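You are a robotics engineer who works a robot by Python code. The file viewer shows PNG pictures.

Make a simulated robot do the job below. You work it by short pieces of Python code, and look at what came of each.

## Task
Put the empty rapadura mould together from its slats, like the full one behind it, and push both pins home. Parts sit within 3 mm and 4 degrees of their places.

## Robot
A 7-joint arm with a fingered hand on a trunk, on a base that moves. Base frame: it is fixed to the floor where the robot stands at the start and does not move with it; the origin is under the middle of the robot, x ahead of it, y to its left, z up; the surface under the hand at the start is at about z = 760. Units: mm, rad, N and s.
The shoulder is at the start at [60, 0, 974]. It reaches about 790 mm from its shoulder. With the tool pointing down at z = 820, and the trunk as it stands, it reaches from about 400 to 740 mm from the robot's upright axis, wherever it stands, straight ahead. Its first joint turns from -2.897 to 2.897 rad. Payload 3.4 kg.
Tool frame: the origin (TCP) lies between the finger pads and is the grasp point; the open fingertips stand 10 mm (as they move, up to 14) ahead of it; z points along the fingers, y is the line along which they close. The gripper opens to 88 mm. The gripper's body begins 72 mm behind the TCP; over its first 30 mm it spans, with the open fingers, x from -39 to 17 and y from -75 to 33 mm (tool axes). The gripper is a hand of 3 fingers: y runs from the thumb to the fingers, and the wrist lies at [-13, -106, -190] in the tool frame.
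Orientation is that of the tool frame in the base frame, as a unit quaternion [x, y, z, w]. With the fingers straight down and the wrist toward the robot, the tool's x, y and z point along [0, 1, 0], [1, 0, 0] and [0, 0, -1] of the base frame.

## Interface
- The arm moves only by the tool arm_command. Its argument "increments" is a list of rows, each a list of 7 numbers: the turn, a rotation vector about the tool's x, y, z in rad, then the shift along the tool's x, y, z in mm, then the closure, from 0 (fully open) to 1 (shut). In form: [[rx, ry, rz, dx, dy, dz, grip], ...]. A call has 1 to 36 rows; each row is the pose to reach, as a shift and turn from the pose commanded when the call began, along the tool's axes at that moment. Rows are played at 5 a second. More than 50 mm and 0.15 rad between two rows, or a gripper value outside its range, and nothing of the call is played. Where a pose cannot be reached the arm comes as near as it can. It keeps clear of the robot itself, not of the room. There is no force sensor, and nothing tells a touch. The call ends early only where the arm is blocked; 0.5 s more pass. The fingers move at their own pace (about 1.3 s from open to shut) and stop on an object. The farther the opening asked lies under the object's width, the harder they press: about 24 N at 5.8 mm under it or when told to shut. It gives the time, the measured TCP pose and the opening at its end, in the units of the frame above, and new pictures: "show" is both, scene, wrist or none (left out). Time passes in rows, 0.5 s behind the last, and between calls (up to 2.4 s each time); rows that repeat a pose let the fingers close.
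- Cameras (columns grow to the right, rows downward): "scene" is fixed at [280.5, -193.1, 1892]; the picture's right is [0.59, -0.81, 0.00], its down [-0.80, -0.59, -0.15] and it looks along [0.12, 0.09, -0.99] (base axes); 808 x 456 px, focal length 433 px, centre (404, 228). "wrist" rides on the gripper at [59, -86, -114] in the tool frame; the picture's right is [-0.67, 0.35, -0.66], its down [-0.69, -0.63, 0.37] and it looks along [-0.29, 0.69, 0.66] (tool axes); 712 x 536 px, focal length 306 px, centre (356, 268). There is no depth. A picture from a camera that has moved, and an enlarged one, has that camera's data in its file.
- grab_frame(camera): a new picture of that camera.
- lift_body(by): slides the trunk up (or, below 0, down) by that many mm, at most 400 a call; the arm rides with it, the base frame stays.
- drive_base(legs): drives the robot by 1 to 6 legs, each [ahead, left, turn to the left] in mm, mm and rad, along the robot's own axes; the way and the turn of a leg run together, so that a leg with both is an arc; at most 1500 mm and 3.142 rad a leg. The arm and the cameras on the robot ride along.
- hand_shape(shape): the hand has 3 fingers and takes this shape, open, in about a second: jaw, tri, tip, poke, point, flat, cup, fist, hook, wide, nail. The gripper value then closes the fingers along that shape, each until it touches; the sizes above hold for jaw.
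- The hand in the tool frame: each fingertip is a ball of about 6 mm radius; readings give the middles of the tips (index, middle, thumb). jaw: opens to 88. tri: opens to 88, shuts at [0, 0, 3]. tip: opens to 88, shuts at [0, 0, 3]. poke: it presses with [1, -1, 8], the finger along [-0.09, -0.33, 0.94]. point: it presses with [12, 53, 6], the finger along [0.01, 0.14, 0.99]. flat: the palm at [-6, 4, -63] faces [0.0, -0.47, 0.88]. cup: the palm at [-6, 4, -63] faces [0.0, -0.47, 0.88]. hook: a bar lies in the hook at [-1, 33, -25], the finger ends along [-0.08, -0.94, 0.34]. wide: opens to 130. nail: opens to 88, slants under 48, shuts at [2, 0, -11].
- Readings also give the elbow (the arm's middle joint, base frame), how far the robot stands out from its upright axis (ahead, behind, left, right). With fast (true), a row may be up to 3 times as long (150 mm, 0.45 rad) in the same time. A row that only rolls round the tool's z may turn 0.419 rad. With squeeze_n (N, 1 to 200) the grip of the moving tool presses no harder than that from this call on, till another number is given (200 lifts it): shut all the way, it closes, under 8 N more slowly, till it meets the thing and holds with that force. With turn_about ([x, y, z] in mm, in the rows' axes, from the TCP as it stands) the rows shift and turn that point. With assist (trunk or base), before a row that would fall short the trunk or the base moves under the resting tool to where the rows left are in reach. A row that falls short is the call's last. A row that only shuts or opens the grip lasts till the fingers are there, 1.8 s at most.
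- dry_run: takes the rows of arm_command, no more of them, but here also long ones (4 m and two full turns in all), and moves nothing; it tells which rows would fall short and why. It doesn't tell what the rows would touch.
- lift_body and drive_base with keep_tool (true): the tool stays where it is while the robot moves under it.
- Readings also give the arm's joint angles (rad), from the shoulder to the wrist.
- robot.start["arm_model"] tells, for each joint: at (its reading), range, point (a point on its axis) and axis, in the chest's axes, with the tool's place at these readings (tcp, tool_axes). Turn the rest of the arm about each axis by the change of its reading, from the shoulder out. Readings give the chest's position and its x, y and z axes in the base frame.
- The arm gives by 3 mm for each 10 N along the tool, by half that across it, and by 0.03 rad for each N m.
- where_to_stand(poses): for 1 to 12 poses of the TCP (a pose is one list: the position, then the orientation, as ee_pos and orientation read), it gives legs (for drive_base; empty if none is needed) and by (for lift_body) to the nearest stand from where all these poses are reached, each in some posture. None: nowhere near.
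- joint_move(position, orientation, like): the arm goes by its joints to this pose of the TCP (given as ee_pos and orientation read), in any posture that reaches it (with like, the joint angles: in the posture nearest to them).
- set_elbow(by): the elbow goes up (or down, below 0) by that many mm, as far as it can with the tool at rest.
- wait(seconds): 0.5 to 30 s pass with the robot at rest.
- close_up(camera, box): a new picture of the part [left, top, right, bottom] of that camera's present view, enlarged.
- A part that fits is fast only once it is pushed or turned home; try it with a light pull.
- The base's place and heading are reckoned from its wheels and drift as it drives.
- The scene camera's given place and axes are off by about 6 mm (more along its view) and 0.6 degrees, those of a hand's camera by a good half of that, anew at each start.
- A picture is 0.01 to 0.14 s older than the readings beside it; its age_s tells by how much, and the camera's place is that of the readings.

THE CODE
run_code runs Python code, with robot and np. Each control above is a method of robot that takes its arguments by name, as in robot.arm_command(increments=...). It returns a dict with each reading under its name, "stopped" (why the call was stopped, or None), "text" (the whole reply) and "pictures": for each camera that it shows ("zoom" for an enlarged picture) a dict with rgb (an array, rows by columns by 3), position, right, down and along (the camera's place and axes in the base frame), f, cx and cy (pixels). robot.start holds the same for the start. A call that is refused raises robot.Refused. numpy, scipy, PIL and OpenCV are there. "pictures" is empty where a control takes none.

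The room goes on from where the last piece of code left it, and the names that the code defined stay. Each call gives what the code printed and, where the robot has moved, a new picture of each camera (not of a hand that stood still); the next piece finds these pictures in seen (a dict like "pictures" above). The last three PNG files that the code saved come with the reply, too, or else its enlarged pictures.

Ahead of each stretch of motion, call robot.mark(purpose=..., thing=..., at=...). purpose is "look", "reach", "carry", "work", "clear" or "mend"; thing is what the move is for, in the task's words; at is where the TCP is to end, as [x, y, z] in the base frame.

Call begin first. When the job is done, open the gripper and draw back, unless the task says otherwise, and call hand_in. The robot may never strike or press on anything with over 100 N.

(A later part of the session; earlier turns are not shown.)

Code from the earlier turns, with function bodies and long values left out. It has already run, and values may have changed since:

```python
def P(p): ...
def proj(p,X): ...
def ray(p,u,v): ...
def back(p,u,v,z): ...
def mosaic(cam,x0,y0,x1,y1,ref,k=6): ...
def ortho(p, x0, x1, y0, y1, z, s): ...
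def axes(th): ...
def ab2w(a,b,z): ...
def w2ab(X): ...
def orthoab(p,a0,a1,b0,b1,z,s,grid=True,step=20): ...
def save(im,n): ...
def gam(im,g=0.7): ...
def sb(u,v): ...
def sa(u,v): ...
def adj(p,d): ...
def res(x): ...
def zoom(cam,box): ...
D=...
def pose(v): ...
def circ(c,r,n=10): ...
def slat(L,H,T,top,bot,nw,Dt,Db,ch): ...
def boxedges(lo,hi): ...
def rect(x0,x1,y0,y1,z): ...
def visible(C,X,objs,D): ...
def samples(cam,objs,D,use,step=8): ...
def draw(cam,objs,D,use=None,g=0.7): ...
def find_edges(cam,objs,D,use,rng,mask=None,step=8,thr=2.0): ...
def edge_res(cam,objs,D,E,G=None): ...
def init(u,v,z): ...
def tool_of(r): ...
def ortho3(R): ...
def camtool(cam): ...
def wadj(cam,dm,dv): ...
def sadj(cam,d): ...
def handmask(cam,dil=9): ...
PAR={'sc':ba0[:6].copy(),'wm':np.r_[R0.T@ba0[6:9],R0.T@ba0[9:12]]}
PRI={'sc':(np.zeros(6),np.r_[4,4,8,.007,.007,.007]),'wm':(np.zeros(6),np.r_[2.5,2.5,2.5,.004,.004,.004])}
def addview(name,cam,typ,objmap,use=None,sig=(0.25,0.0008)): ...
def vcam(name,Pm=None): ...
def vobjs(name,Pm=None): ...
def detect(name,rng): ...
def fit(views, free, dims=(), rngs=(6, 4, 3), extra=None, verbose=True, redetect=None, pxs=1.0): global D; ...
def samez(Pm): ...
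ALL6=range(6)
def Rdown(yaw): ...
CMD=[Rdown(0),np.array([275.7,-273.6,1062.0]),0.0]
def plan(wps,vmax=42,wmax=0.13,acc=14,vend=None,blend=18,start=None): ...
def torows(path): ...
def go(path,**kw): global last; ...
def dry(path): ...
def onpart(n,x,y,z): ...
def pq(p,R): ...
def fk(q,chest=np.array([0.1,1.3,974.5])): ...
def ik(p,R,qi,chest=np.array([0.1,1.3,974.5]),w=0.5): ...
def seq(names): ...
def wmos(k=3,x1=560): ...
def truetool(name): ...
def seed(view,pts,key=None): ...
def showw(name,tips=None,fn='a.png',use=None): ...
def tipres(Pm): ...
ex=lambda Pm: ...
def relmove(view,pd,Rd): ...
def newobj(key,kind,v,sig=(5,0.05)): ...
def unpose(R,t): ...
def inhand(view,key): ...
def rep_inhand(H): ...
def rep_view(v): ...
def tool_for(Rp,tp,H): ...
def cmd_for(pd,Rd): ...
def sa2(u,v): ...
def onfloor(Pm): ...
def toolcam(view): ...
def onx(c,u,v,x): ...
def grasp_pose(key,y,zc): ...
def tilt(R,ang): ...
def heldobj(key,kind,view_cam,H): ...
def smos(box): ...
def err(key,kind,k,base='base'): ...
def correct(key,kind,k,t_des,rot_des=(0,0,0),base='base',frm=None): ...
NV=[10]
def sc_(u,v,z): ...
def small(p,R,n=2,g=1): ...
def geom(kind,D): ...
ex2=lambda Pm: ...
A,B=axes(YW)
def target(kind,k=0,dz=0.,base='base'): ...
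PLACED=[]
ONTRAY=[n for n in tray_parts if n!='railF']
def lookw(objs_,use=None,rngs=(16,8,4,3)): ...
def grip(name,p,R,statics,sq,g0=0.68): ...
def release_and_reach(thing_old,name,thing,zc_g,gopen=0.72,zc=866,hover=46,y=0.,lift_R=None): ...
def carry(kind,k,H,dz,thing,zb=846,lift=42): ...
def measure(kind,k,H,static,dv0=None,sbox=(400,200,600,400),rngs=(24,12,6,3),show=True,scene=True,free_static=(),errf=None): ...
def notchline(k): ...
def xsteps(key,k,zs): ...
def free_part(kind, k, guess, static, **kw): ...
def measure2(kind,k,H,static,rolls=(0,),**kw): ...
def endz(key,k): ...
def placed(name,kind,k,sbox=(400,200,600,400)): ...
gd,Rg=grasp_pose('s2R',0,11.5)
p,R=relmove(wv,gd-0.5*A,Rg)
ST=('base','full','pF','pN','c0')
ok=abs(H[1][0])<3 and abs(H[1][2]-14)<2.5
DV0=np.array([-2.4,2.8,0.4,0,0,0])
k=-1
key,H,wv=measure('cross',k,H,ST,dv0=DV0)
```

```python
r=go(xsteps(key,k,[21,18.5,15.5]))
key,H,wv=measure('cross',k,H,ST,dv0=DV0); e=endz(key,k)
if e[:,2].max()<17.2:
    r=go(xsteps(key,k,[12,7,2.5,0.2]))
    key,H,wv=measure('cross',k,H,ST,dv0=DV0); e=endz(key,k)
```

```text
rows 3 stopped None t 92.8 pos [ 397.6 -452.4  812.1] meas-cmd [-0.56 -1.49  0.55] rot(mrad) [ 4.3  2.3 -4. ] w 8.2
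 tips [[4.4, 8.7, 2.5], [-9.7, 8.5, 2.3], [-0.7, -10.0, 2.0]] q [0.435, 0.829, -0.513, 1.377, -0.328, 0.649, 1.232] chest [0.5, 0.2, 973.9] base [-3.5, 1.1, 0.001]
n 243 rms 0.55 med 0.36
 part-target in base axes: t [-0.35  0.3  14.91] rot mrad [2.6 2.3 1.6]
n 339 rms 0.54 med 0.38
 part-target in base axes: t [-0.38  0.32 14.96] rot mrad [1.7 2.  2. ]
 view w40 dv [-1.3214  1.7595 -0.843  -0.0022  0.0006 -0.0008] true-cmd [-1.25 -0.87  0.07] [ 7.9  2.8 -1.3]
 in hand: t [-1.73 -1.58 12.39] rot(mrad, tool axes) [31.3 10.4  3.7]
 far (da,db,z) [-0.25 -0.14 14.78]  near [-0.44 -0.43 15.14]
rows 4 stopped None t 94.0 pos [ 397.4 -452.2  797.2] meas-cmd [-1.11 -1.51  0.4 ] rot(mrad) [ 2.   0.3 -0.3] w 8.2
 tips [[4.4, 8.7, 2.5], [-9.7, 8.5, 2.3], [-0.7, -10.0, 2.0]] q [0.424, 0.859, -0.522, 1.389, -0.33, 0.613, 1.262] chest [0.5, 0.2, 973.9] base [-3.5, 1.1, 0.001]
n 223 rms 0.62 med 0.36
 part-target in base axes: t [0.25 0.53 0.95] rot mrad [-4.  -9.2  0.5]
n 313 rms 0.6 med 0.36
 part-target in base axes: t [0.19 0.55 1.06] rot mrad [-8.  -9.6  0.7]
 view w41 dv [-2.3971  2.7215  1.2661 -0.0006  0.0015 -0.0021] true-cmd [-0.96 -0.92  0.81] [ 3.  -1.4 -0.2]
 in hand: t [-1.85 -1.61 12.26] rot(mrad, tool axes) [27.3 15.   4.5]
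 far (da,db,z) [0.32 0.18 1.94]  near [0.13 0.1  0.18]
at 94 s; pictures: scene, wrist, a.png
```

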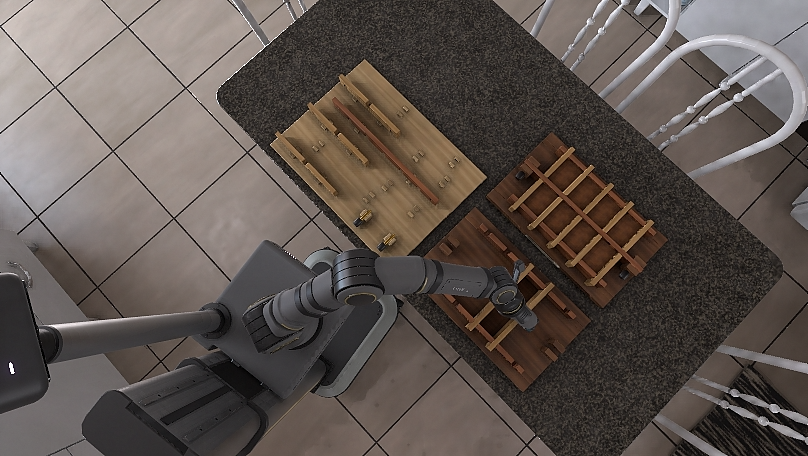

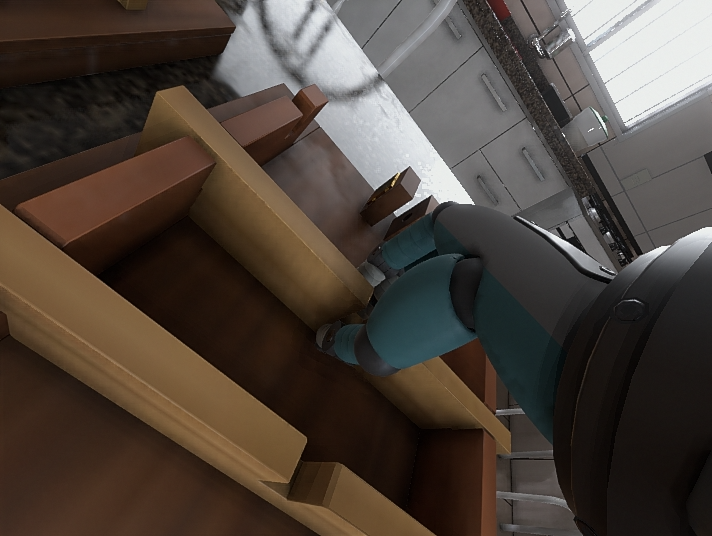

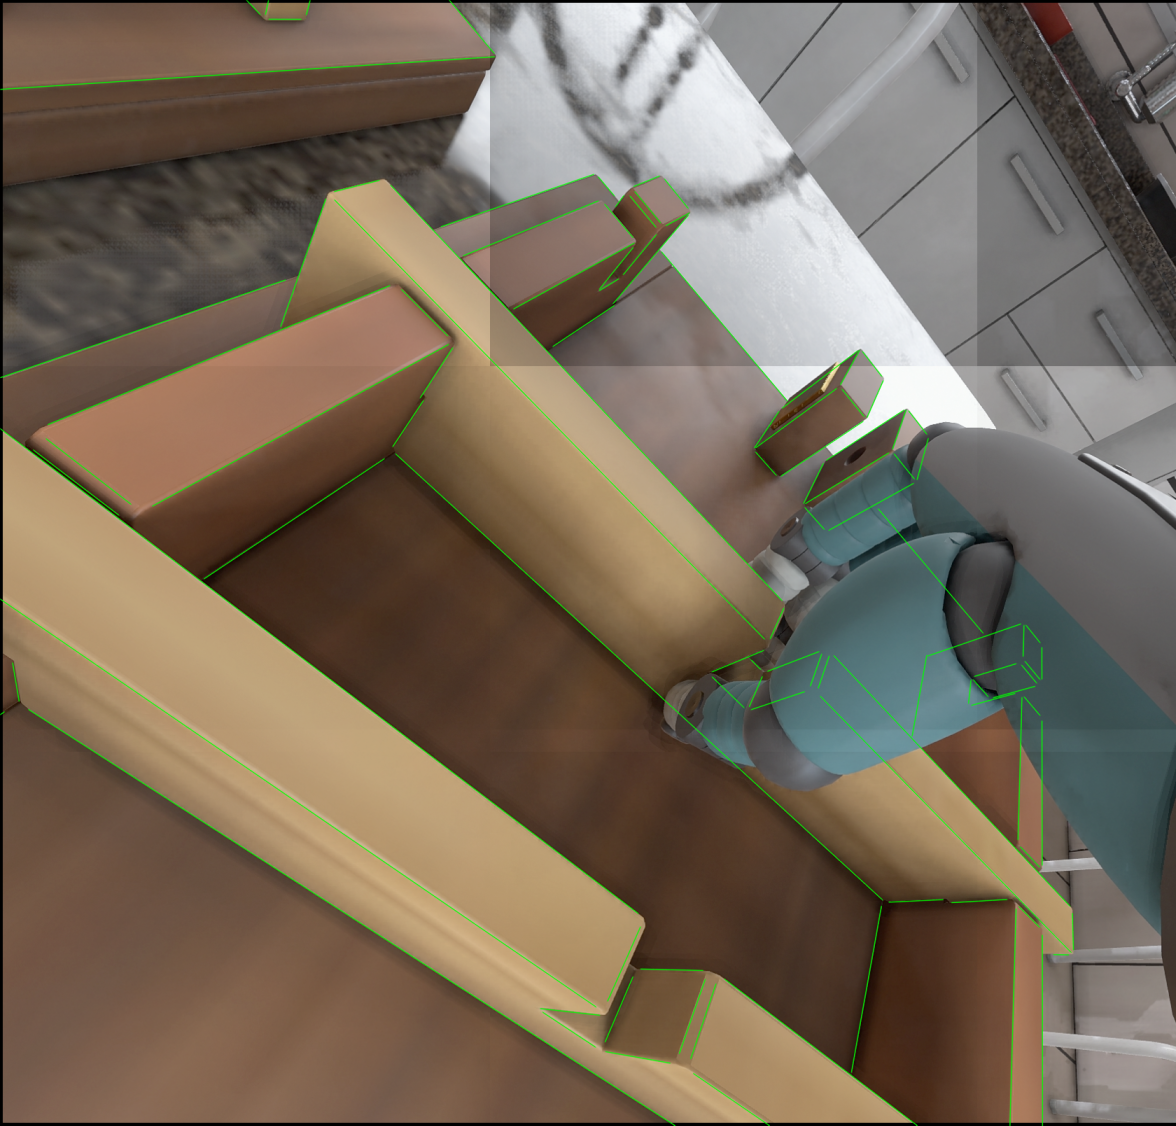

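```python
BIAS=[np.array([0.5,-0.2,0.3]),np.array([0.0,0.001,0.001])]
r=release_and_reach('cross slat','s2L','cross slat',12.2)
sv=placed('cm1','cross',-1)
wv=lookw(ONTRAY)
gd,Rg=grasp_pose('s2L',0,12.2); p,R=relmove(wv,gd-0.5*A,Rg); print(p-CMD[1])
```

```text
rows 1 stopped None t 95.3 pos [ 397.4 -452.2  797.4] meas-cmd [-1.11 -1.51  0.6 ] rot(mrad) [ 2.   0.3 -0.3] w 24.8
 tips [[5.1, 18.1, 2.4], [-9.0, 18.1, 2.5], [0.0, -18.4, 1.7]] q [0.424, 0.857, -0.522, 1.389, -0.33, 0.613, 1.262] chest [0.4, 0.2, 973.9] base [-3.5, 1.1, 0.001]
rows 20 stopped None t 100.5 pos [621.9 186.5 834.7] meas-cmd [-0.89 -0.87  2.52] rot(mrad) [-5.6  1.5 -2.7] w 30.5
 tips [[4.6, 21.4, 4.2], [-9.3, 21.4, 4.6], [-1.3, -21.6, 1.6]] q [-0.419, 0.761, -0.03, 1.297, -0.579, 0.606, 0.977] chest [0.0, 0.8, 974.6] base [-3.5, 1.1, 0.001]
n 742 rms 0.51 med 0.25
 base moved [-0.0013  0.0028  0.      0.      0.      0.0001]
pF part-target in base axes: t [-0.2   0.56  0.06] rot mrad [0.1 0.8 0.8]
pN part-target in base axes: t [-0.03  0.53 -0.02] rot mrad [0.  1.6 0.3]
c0 part-target in base axes: t [-0.39  0.62 -0.07] rot mrad [ 0.9 -0.1 -0.2]
cm1 part-target in base axes: t [-0.    0.47 -0.01] rot mrad [-1.8  0.5  0.1]
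n 173 rms 0.66 med 0.4
 view w43 dv [-0.3658  0.4024  0.4682 -0.0015 -0.0034  0.0004] true-cmd [-0.59  0.2   0.71] [-7.   3.  -2.7]
[  0.5959  -0.3112 -46.4098]
at 100 s; pictures: scene, wrist, b.png
```

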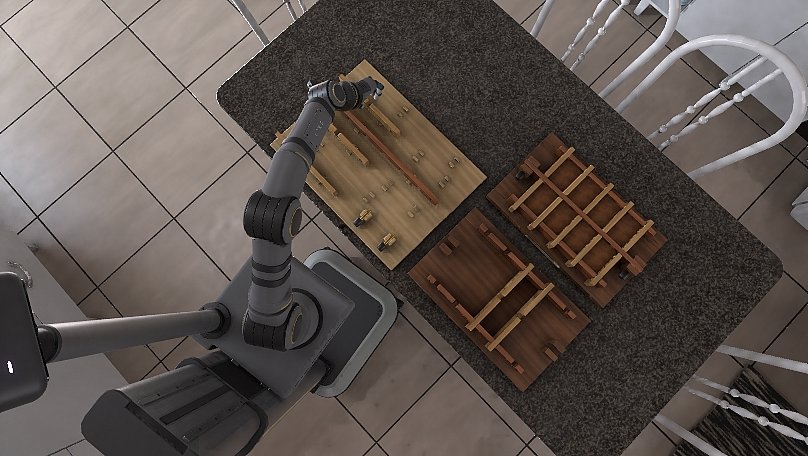

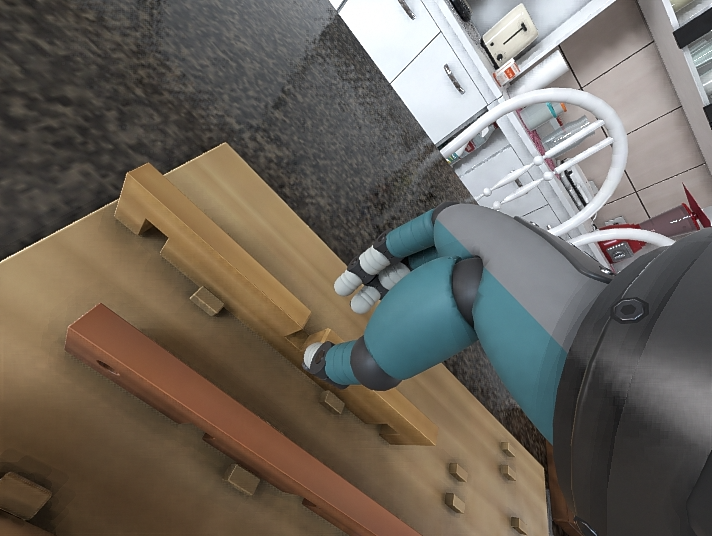

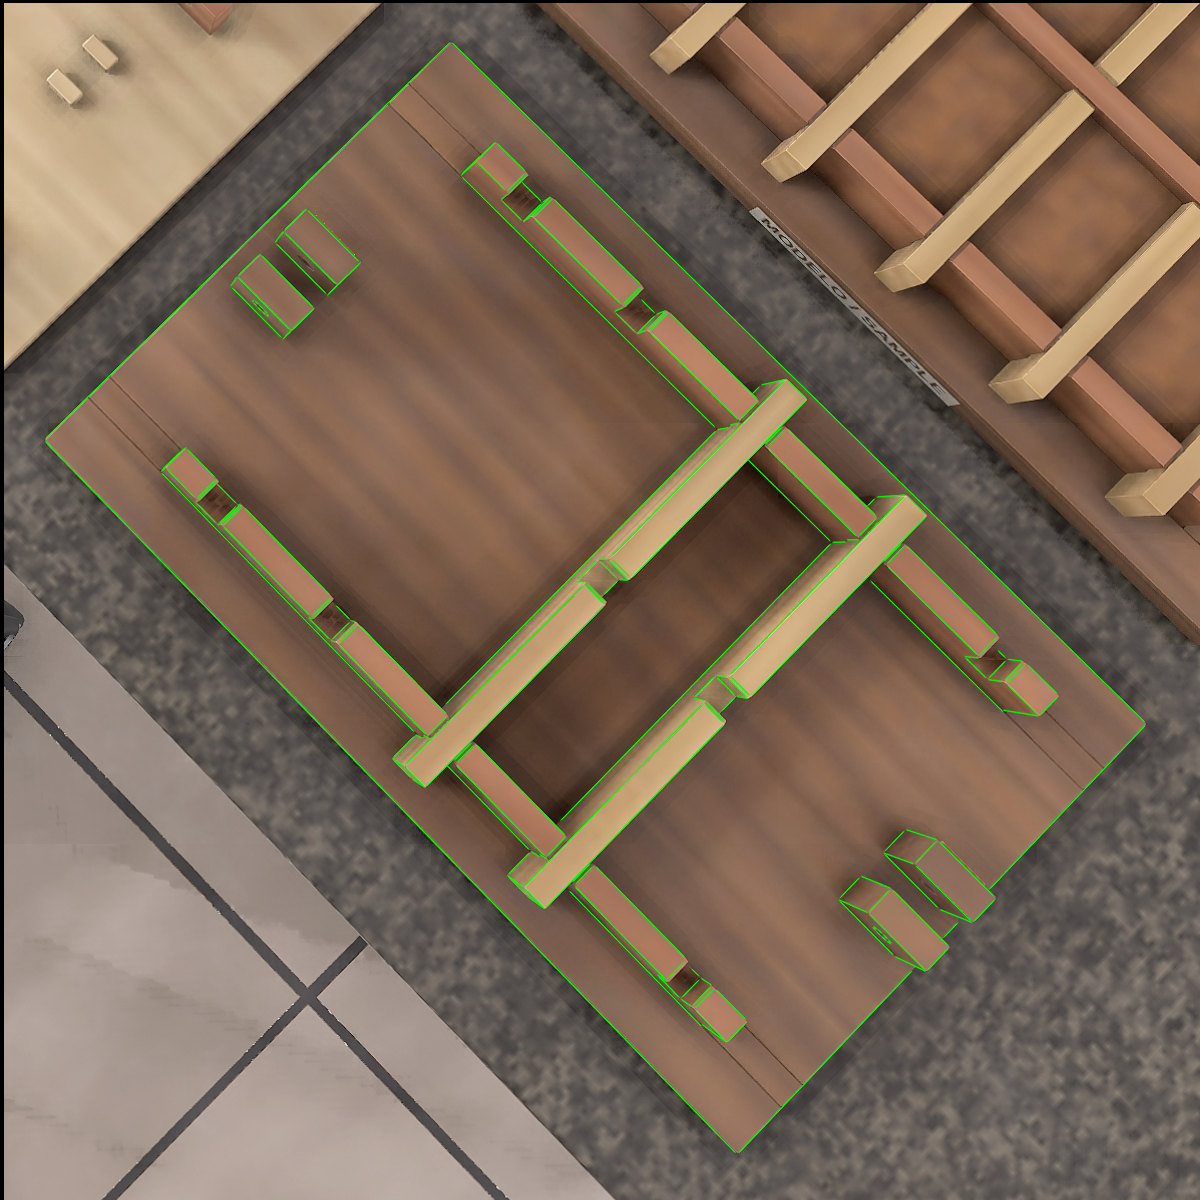

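```python
ONTRAY.remove('s2L')
H=grip('s2L',p,R,ONTRAY,14)
ST=('base','full','pF','pN','c0','cm1'); k=1
ok=abs(H[1][0])<3 and abs(H[1][2]-14)<2.5
BIAS=[np.array([-0.7,-1.0,0.3]),np.array([0.004,0.0,-0.002])]
if ok:
    r=carry('cross',k,H,46,'cross slat')
    if r: key,H,wv=measure('cross',k,H,ST,dv0=DV0,rngs=(30,16,8,3)); e=endz(key,k)
```

```text
rows 5 stopped None t 103.2 pos [625.7 185.2 786.4] meas-cmd [ 2.32 -1.86  0.62] rot(mrad) [-1.4  2.5  2.3] w 7.7
 tips [[5.8, 7.0, 3.3], [-8.4, 7.6, 3.0], [1.0, -11.6, 1.5]] q [-0.436, 0.848, -0.07, 1.312, -0.604, 0.497, 1.037] chest [0.2, 0.8, 974.6] base [-3.5, 1.1, 0.001]
n 152 rms 0.7 med 0.41
 moved by [-1.0724  0.1772  0.5772  0.001   0.0016  0.0019]
 view w44 dv [-0.771   1.0245  1.4105 -0.0018 -0.0026  0.0012] true-cmd [ 1.2  -0.64  0.58] [-4.1  2.5  3.2]
 in hand: t [ 0.49 -2.49 13.99] rot(mrad, tool axes) [ 1.5 -1.9  3.9]
rows 20 stopped None t 108.1 pos [ 417.9 -322.1  846.2] meas-cmd [-0.01 -2.19  2.26] rot(mrad) [ 3.5 -2.2  1.1] w 6.2
 tips [[5.3, 8.0, 4.5], [-8.4, 7.6, 3.0], [1.0, -11.6, 1.5]] q [0.059, 0.545, -0.588, 1.728, -0.459, 0.74, 1.503] chest [-0.1, -0.4, 974.4] base [-3.5, 1.1, 0.001]
n 372 rms 0.53 med 0.35
 part-target in base axes: t [-0.6  0.6 45.9] rot mrad [ 28.5 -14.2  -3. ]
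n 458 rms 0.51 med 0.33
 part-target in base axes: t [-0.58  0.63 45.92] rot mrad [ 27.7 -14.   -3.2]
 view w45 dv [-1.1386  2.5942  0.0493 -0.0011  0.0016  0.0009] true-cmd [-1.52 -0.65  0.62] [ 5.4 -0.6  1.4]
 in hand: t [ 0.79 -2.88 14.4 ] rot(mrad, tool axes) [27.6 11.8 10.6]
 far (da,db,z) [-0.36 -0.79 47.2 ]  near [-0.56 -0.14 44.64]
at 108 s; pictures: scene, wrist, a.png
```

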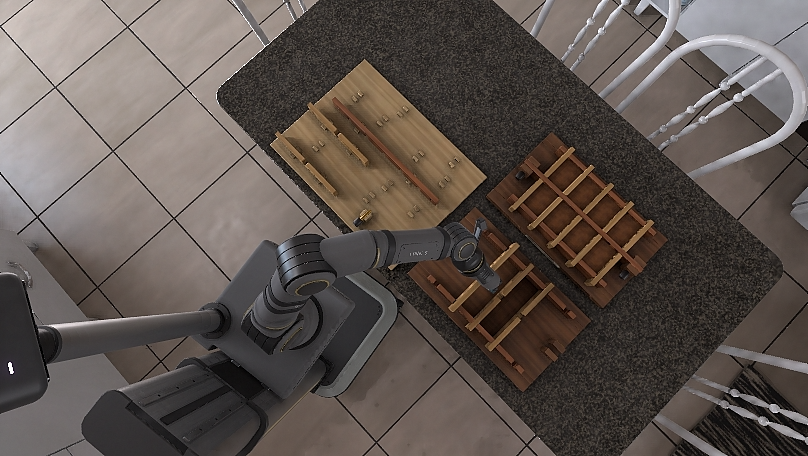

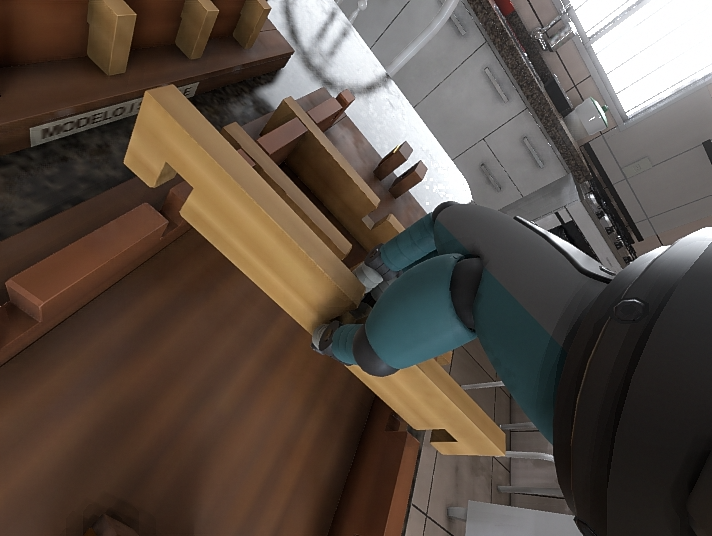

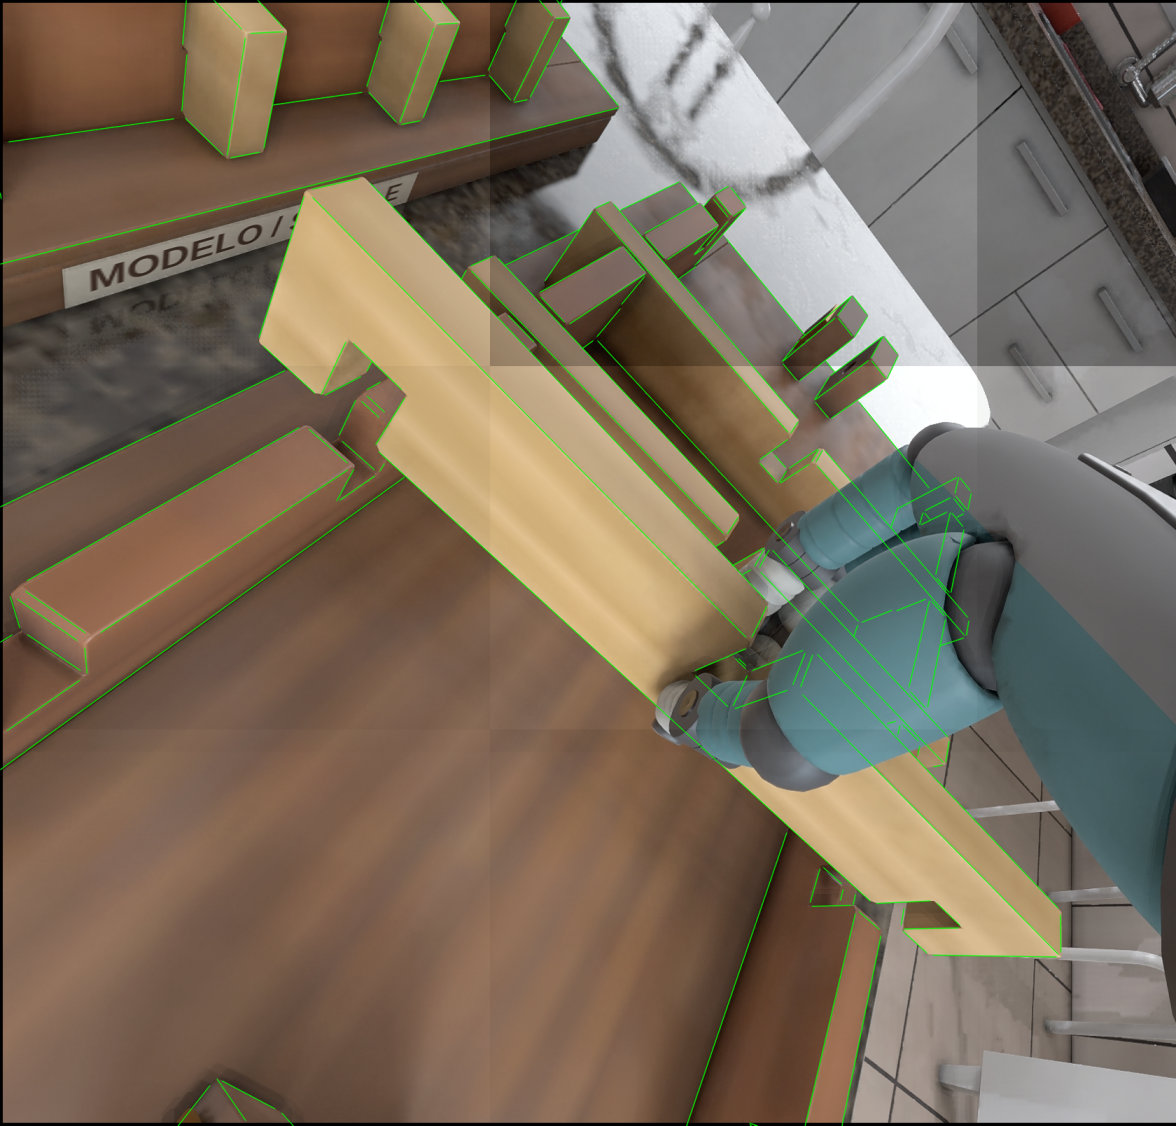

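```python
def insert_cross(k,key,H,final=0.2):
    go(xsteps(key,k,[43,37,30,25,23]))
    key,H,wv=measure('cross',k,H,ST,dv0=DV0); e=endz(key,k)
    if np.abs(e[:,:2]).max()>1.2 or e[:,2].max()>26: return key,H,wv,False
    go(xsteps(key,k,[21,18.5,15.5]))
    key,H,wv=measure('cross',k,H,ST,dv0=DV0); e=endz(key,k)
    if e[:,2].max()>=17.2: return key,H,wv,False
    if final is None: return key,H,wv,True
    go(xsteps(key,k,[12,7,2.5,final]))
    key,H,wv=measure('cross',k,H,ST,dv0=DV0); e=endz(key,k)
    return key,H,wv,True
key,H,wv,ok=insert_cross(k,key,H); print(ok)
```

```text
rows 5 stopped None t 109.5 pos [ 417.8 -320.7  821.9] meas-cmd [-0.82 -0.97  0.84] rot(mrad) [-0.1 -2.3 -2.3] w 6.1
 tips [[5.3, 8.0, 4.5], [-8.4, 7.6, 3.0], [1.0, -11.6, 1.5]] q [0.031, 0.611, -0.604, 1.742, -0.483, 0.696, 1.573] chest [-0.1, -0.3, 974.4] base [-3.5, 1.1, 0.001]
n 314 rms 0.5 med 0.31
 part-target in base axes: t [ 0.07  1.75 22.51] rot mrad [ 2.4 -0.9 -5.1]
n 399 rms 0.51 med 0.34
 part-target in base axes: t [ 0.06  1.83 22.56] rot mrad [ 1.1 -1.  -5. ]
 view w46 dv [-2.3173  2.3132  0.7059  0.0002  0.0005 -0.0006] true-cmd [-1.17  0.59  0.23] [ 4.5 -2.4 -2.9]
 in hand: t [ 0.8  -2.92 14.4 ] rot(mrad, tool axes) [29.4 10.8 11.5]
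 far (da,db,z) [ 0.29  0.8  22.66]  near [ 0.08  1.75 22.47]
False
at 109 s; pictures: scene, wrist, a.png
```

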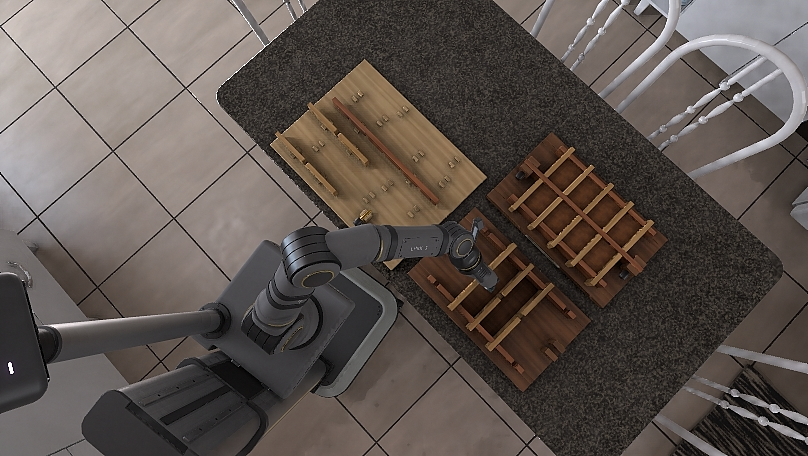

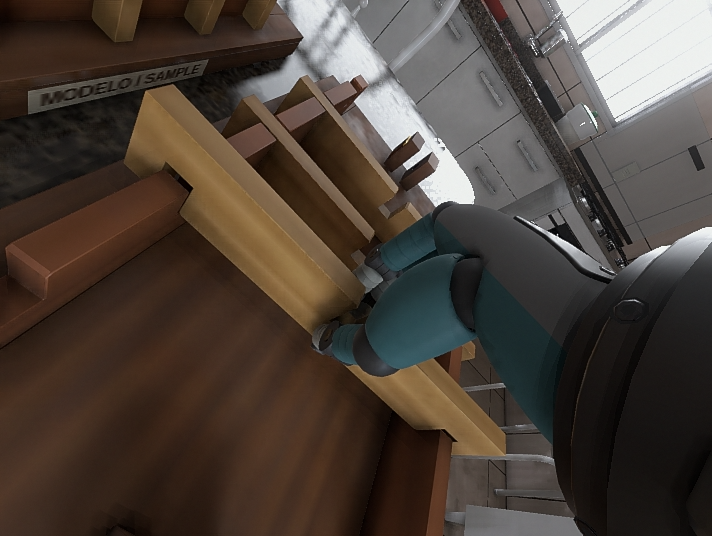

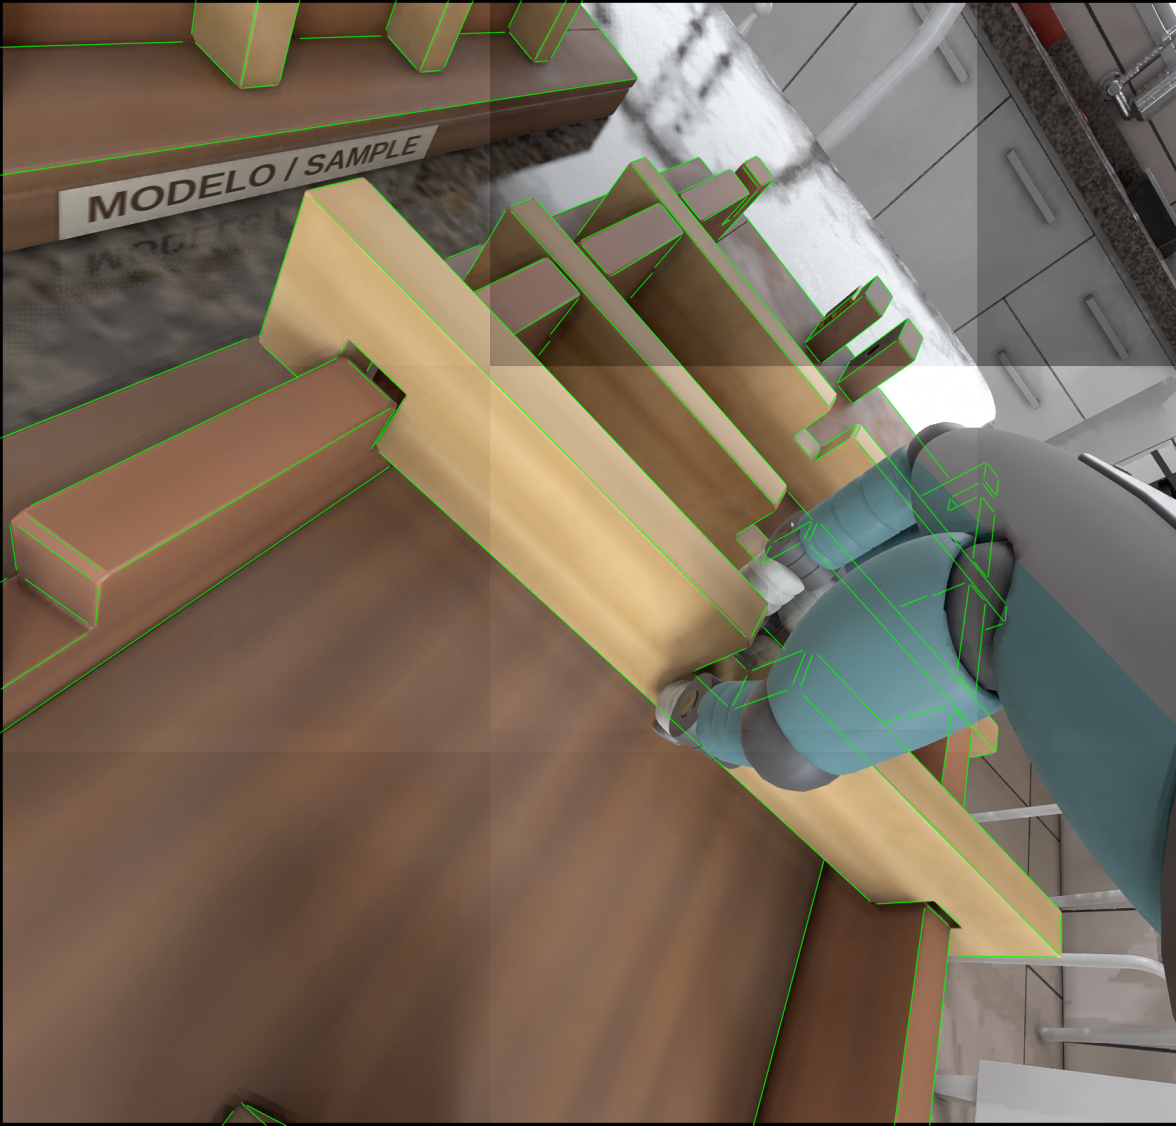

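```python
go(xsteps(key,k,[22,20.5,18.5,16]))
key,H,wv=measure('cross',k,H,ST,dv0=DV0); e=endz(key,k)
if e[:,2].max()<17.4:
    go(xsteps(key,k,[12,7,2.5,0.0]))
    key,H,wv=measure('cross',k,H,ST,dv0=DV0); e=endz(key,k)
```

```text
rows 4 stopped None t 110.6 pos [ 418.1 -321.   814.9] meas-cmd [-0.16 -0.04  0.4 ] rot(mrad) [ 2.8 -3.5  2.5] w 6.1
 tips [[5.3, 8.0, 4.5], [-8.4, 7.6, 3.0], [1.0, -11.6, 1.5]] q [0.035, 0.627, -0.602, 1.744, -0.485, 0.675, 1.574] chest [-0.3, -0.3, 974.4] base [-3.5, 1.1, 0.001]
n 312 rms 0.51 med 0.33
 part-target in base axes: t [ 0.39  0.82 16.12] rot mrad [  7.1 -24.9   0.4]
n 392 rms 0.51 med 0.34
 part-target in base axes: t [ 0.37  0.87 16.17] rot mrad [  5.6 -25.3   0.6]
 view w47 dv [-1.3461  2.501   0.636   0.001   0.0006 -0.0021] true-cmd [-0.84  0.8   0.29] [ 5.6 -3.3  0.7]
 in hand: t [ 0.99 -2.95 14.28] rot(mrad, tool axes) [33.6 35.3 15. ]
 far (da,db,z) [ 0.57  0.25 18.5 ]  near [ 0.41  0.18 13.85]
at 111 s; pictures: scene, wrist, a.png
```

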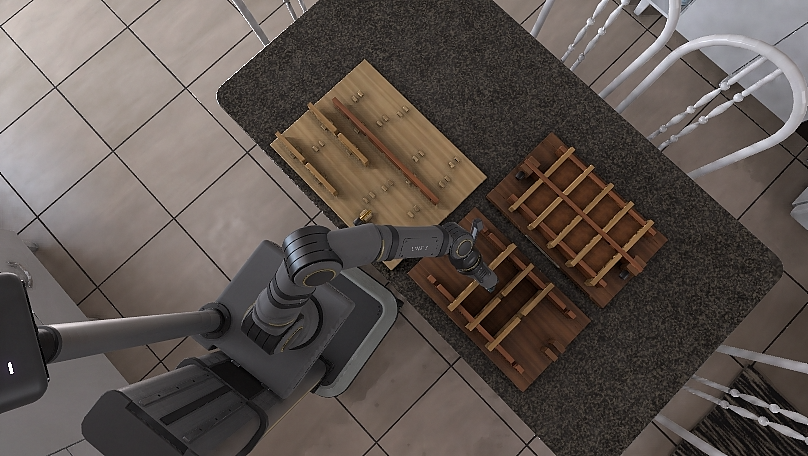

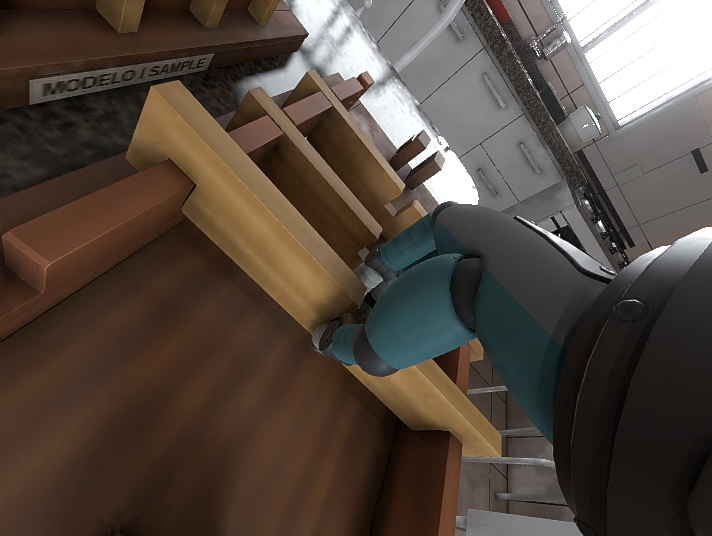

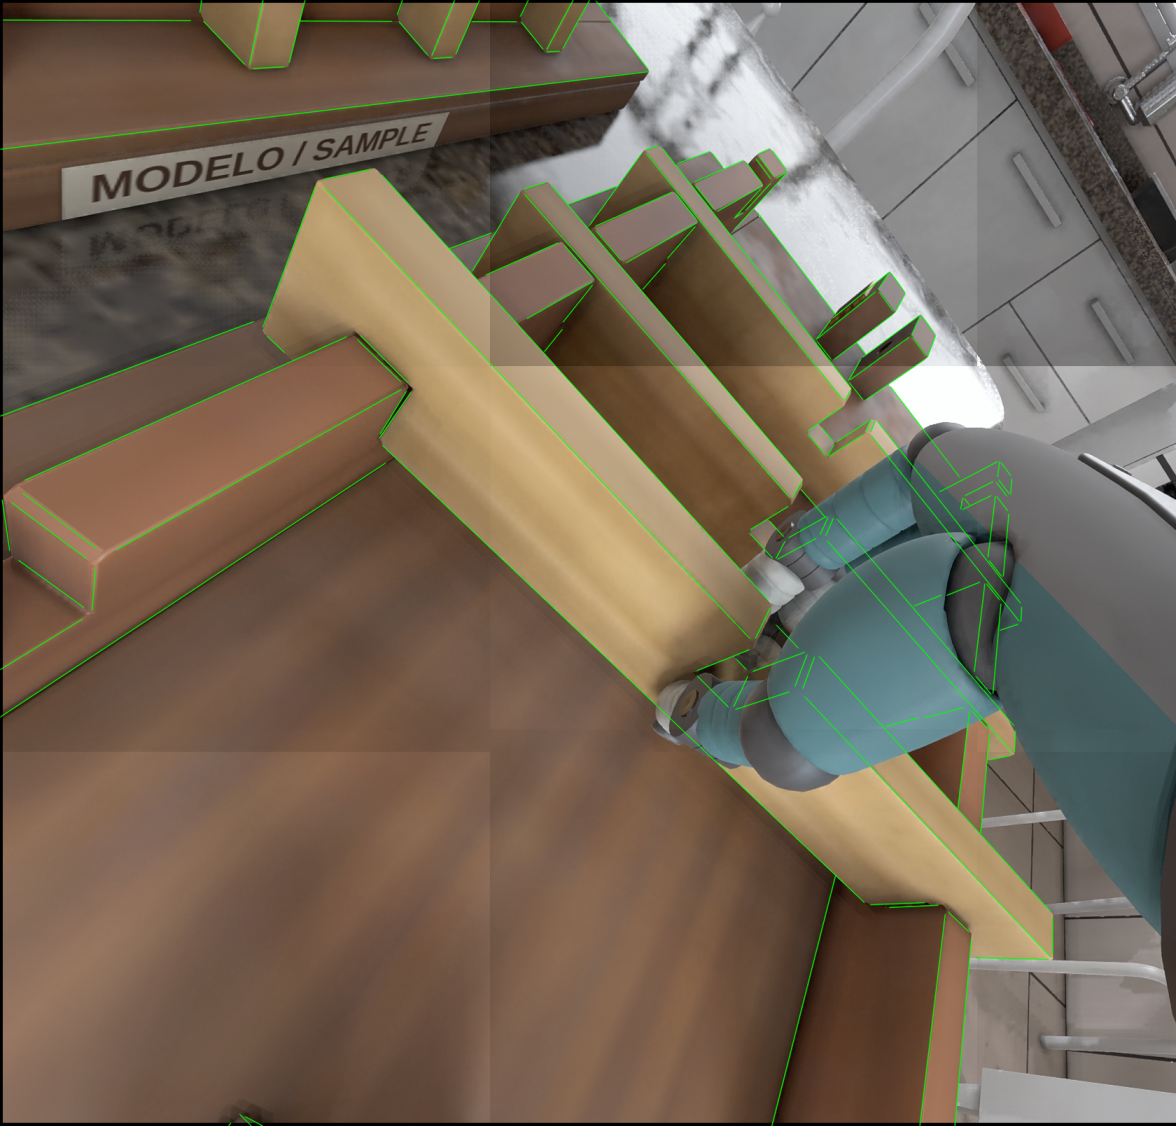

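```python
r=go([correct(key,'cross',k,(a,0.7,z),(3,pt,0.5))+(1,) for a,z,pt in((-0.5,16,-20),(-0.6,14,-8))])
key,H,wv=measure('cross',k,H,ST,dv0=DV0); e=endz(key,k)
if e[:,2].max()<17.2:
    go(xsteps(key,k,[10,6,2,0.0]))
    key,H,wv=measure('cross',k,H,ST,dv0=DV0); e=endz(key,k)
```

```text
rows 2 stopped None t 111.5 pos [ 417.8 -320.   812.8] meas-cmd [0.28 0.97 0.47] rot(mrad) [-0.3 -4.7  0.4] w 6.1
 tips [[5.3, 8.0, 4.5], [-8.4, 7.6, 3.0], [1.0, -11.6, 1.5]] q [0.037, 0.639, -0.6, 1.731, -0.485, 0.688, 1.569] chest [-0.1, -0.3, 974.4] base [-3.5, 1.1, 0.001]
n 302 rms 0.53 med 0.34
 part-target in base axes: t [ 0.    0.05 14.15] rot mrad [-5.2  9.5 -0.1]
n 384 rms 0.55 med 0.35
 part-target in base axes: t [ 0.02 -0.09 14.08] rot mrad [-5.6  9.4 -0.1]
 view w48 dv [-1.9148  3.1268  1.5388  0.001   0.0012  0.0008] true-cmd [-0.25 -0.02  0.57] [ 2.4 -3.8  1.4]
 in hand: t [ 0.89 -2.92 14.47] rot(mrad, tool axes) [28.2 16.8 16.1]
 far (da,db,z) [ 0.24 -0.54 13.22]  near [ 0.03 -0.49 14.95]
rows 4 stopped None t 112.7 pos [ 418.  -321.1  799.4] meas-cmd [ 0.65 -0.72  1.17] rot(mrad) [-2.8 -2.6  2.2] w 6.0
 tips [[3.1, 6.5, 3.6], [-8.4, 7.6, 3.0], [-0.1, -10.6, 2.0]] q [0.038, 0.665, -0.597, 1.744, -0.482, 0.649, 1.59] chest [0.1, -0.4, 974.4] base [-3.5, 1.1, 0.001]
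n 272 rms 0.69 med 0.48
 part-target in base axes: t [-0.69  0.62  0.62] rot mrad [ 6.8 -9.4  2.1]
n 352 rms 0.66 med 0.42
 part-target in base axes: t [-0.75  0.74  0.79] rot mrad [ 3.3 -8.7  1.1]
 view w49 dv [-1.545   2.417  -0.1434  0.0003  0.0002 -0.0004] true-cmd [-0.05  0.18  0.83] [ 2.  -1.7  2.3]
 in hand: t [ 0.1  -2.9  13.95] rot(mrad, tool axes) [32.2 27.6 16.2]
 far (da,db,z) [-0.52  0.22  1.59]  near [-0.73  0.05 -0.01]
at 113 s; pictures: scene, wrist, a.png
```

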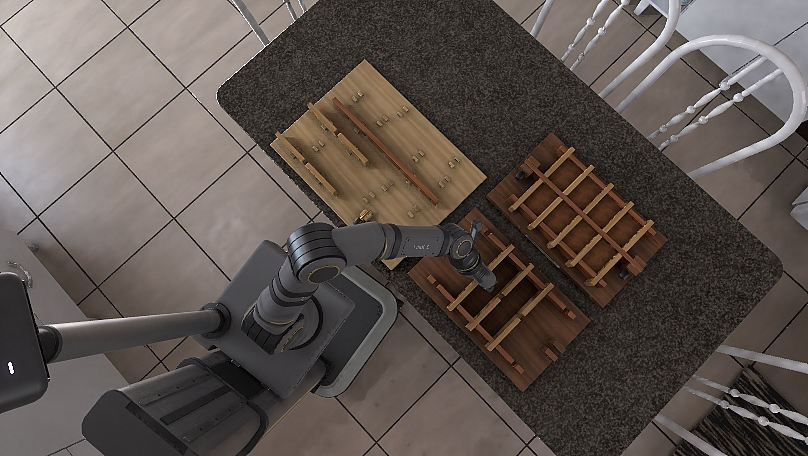

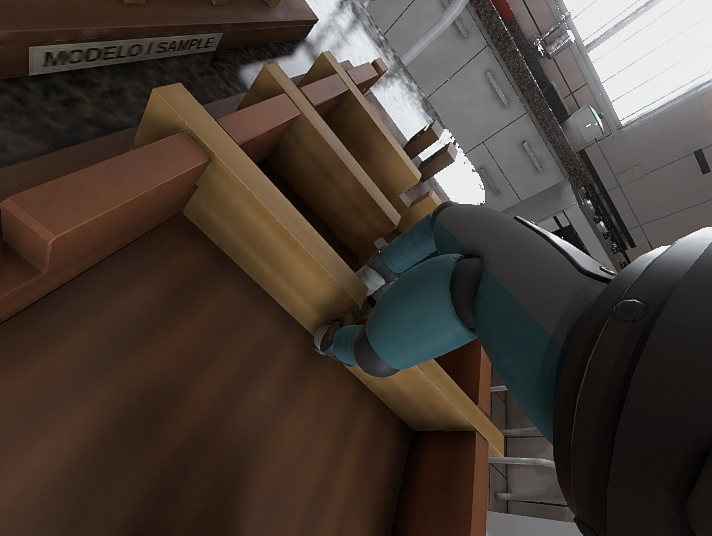

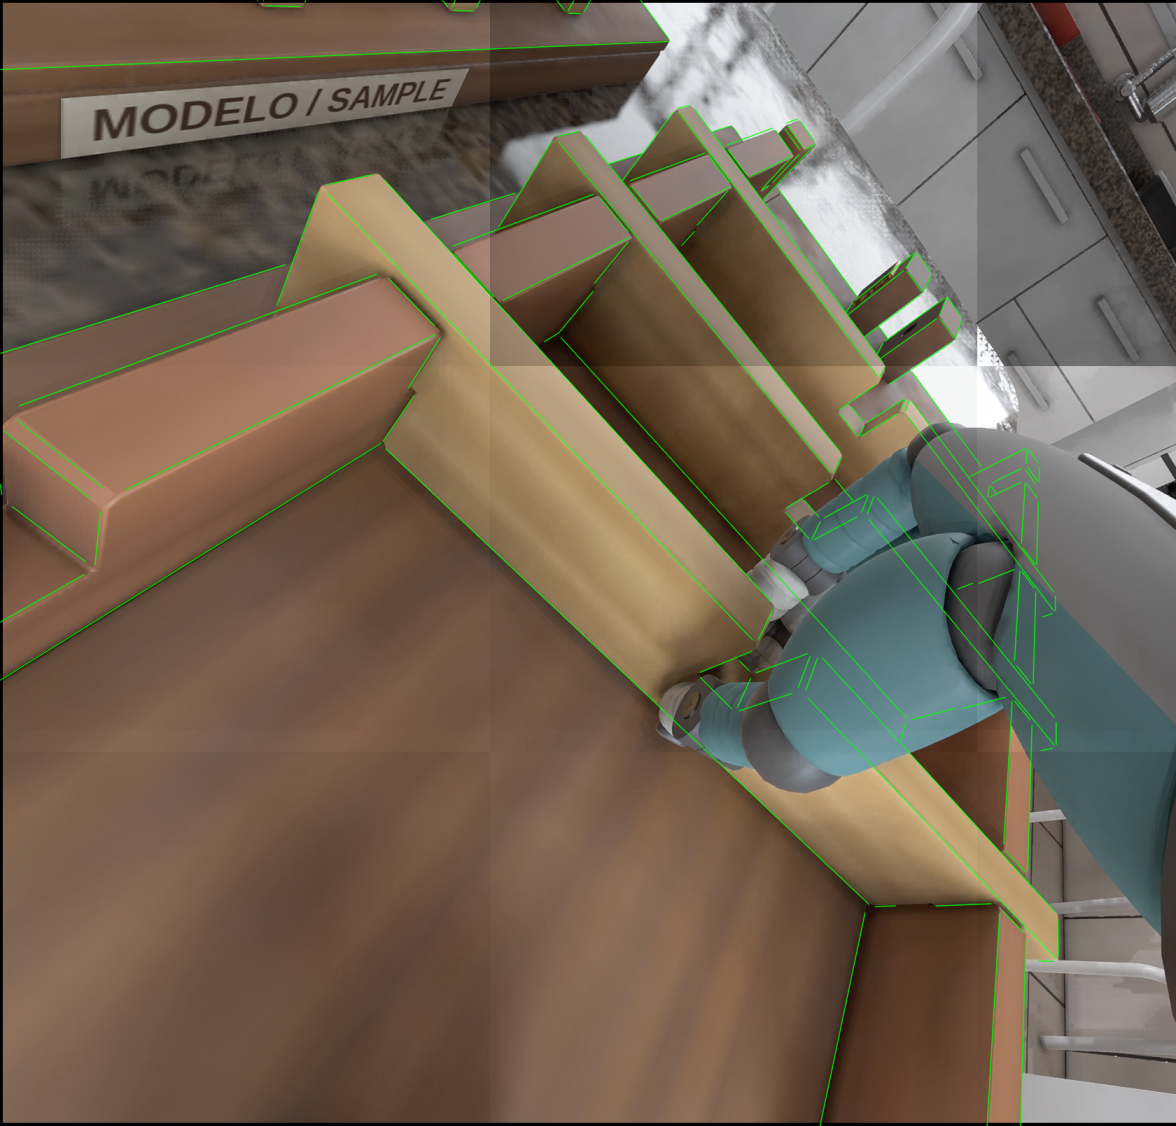

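```python
BIAS=[np.array([0.3,-0.2,0.3]),np.array([-0.001,0.001,0.0])]
r=release_and_reach('cross slat','s4L','cross slat',13)
sv=placed('c1','cross',1)
wv=lookw(ONTRAY)
gd,Rg=grasp_pose('s4L',0,13); p,R=relmove(wv,gd-0.8*A,Rg); print(p-CMD[1])
```

```text
rows 1 stopped None t 114.1 pos [ 417.7 -320.5  798.4] meas-cmd [ 0.35 -0.12  0.17] rot(mrad) [-0.7 -0.8  0.2] w 23.9
 tips [[4.2, 18.2, 3.4], [-9.1, 18.1, 2.3], [-0.4, -18.7, 1.9]] q [0.038, 0.667, -0.599, 1.745, -0.482, 0.649, 1.59] chest [-0.2, -0.3, 974.4] base [-3.5, 1.1, 0.001]
rows 17 stopped None t 118.7 pos [508.5 203.5 834.7] meas-cmd [-0.13 -3.32  1.71] rot(mrad) [-1.2 -1.8 -0.5] w 30.4
 tips [[5.5, 21.0, 2.6], [-9.3, 20.5, 4.1], [-0.5, -22.2, 2.1]] q [-0.689, 0.436, -0.164, 1.834, -0.784, 0.497, 1.358] chest [0.2, 0.1, 972.9] base [-3.5, 1.1, 0.001]
n 818 rms 0.47 med 0.24
 base moved [-0.0068  0.0049  0.      0.      0.      0.0001]
pF part-target in base axes: t [-0.11  0.54  0.06] rot mrad [ 0.1 -5.8 -0. ]
pN part-target in base axes: t [-0.1   0.45 -0.03] rot mrad [ 0.1 -2.6  0.1]
c0 part-target in base axes: t [-0.37  0.61 -0.04] rot mrad [-0.3  0.  -0.1]
cm1 part-target in base axes: t [-0.37  0.48 -0.03] rot mrad [-1.8  0.4  0.2]
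c1 part-target in base axes: t [-0.67  0.37 -0.08] rot mrad [ 0.2  0.1 -0.8]
n 220 rms 0.57 med 0.35
 view w51 dv [-0.7018  0.4015 -0.6372  0.0011 -0.0002 -0.0013] true-cmd [-0.68 -1.45 -0.15] [-1.6  0.6 -0.4]
[  0.1875   1.3891 -45.5532]
at 119 s; pictures: scene, wrist, b.png
```

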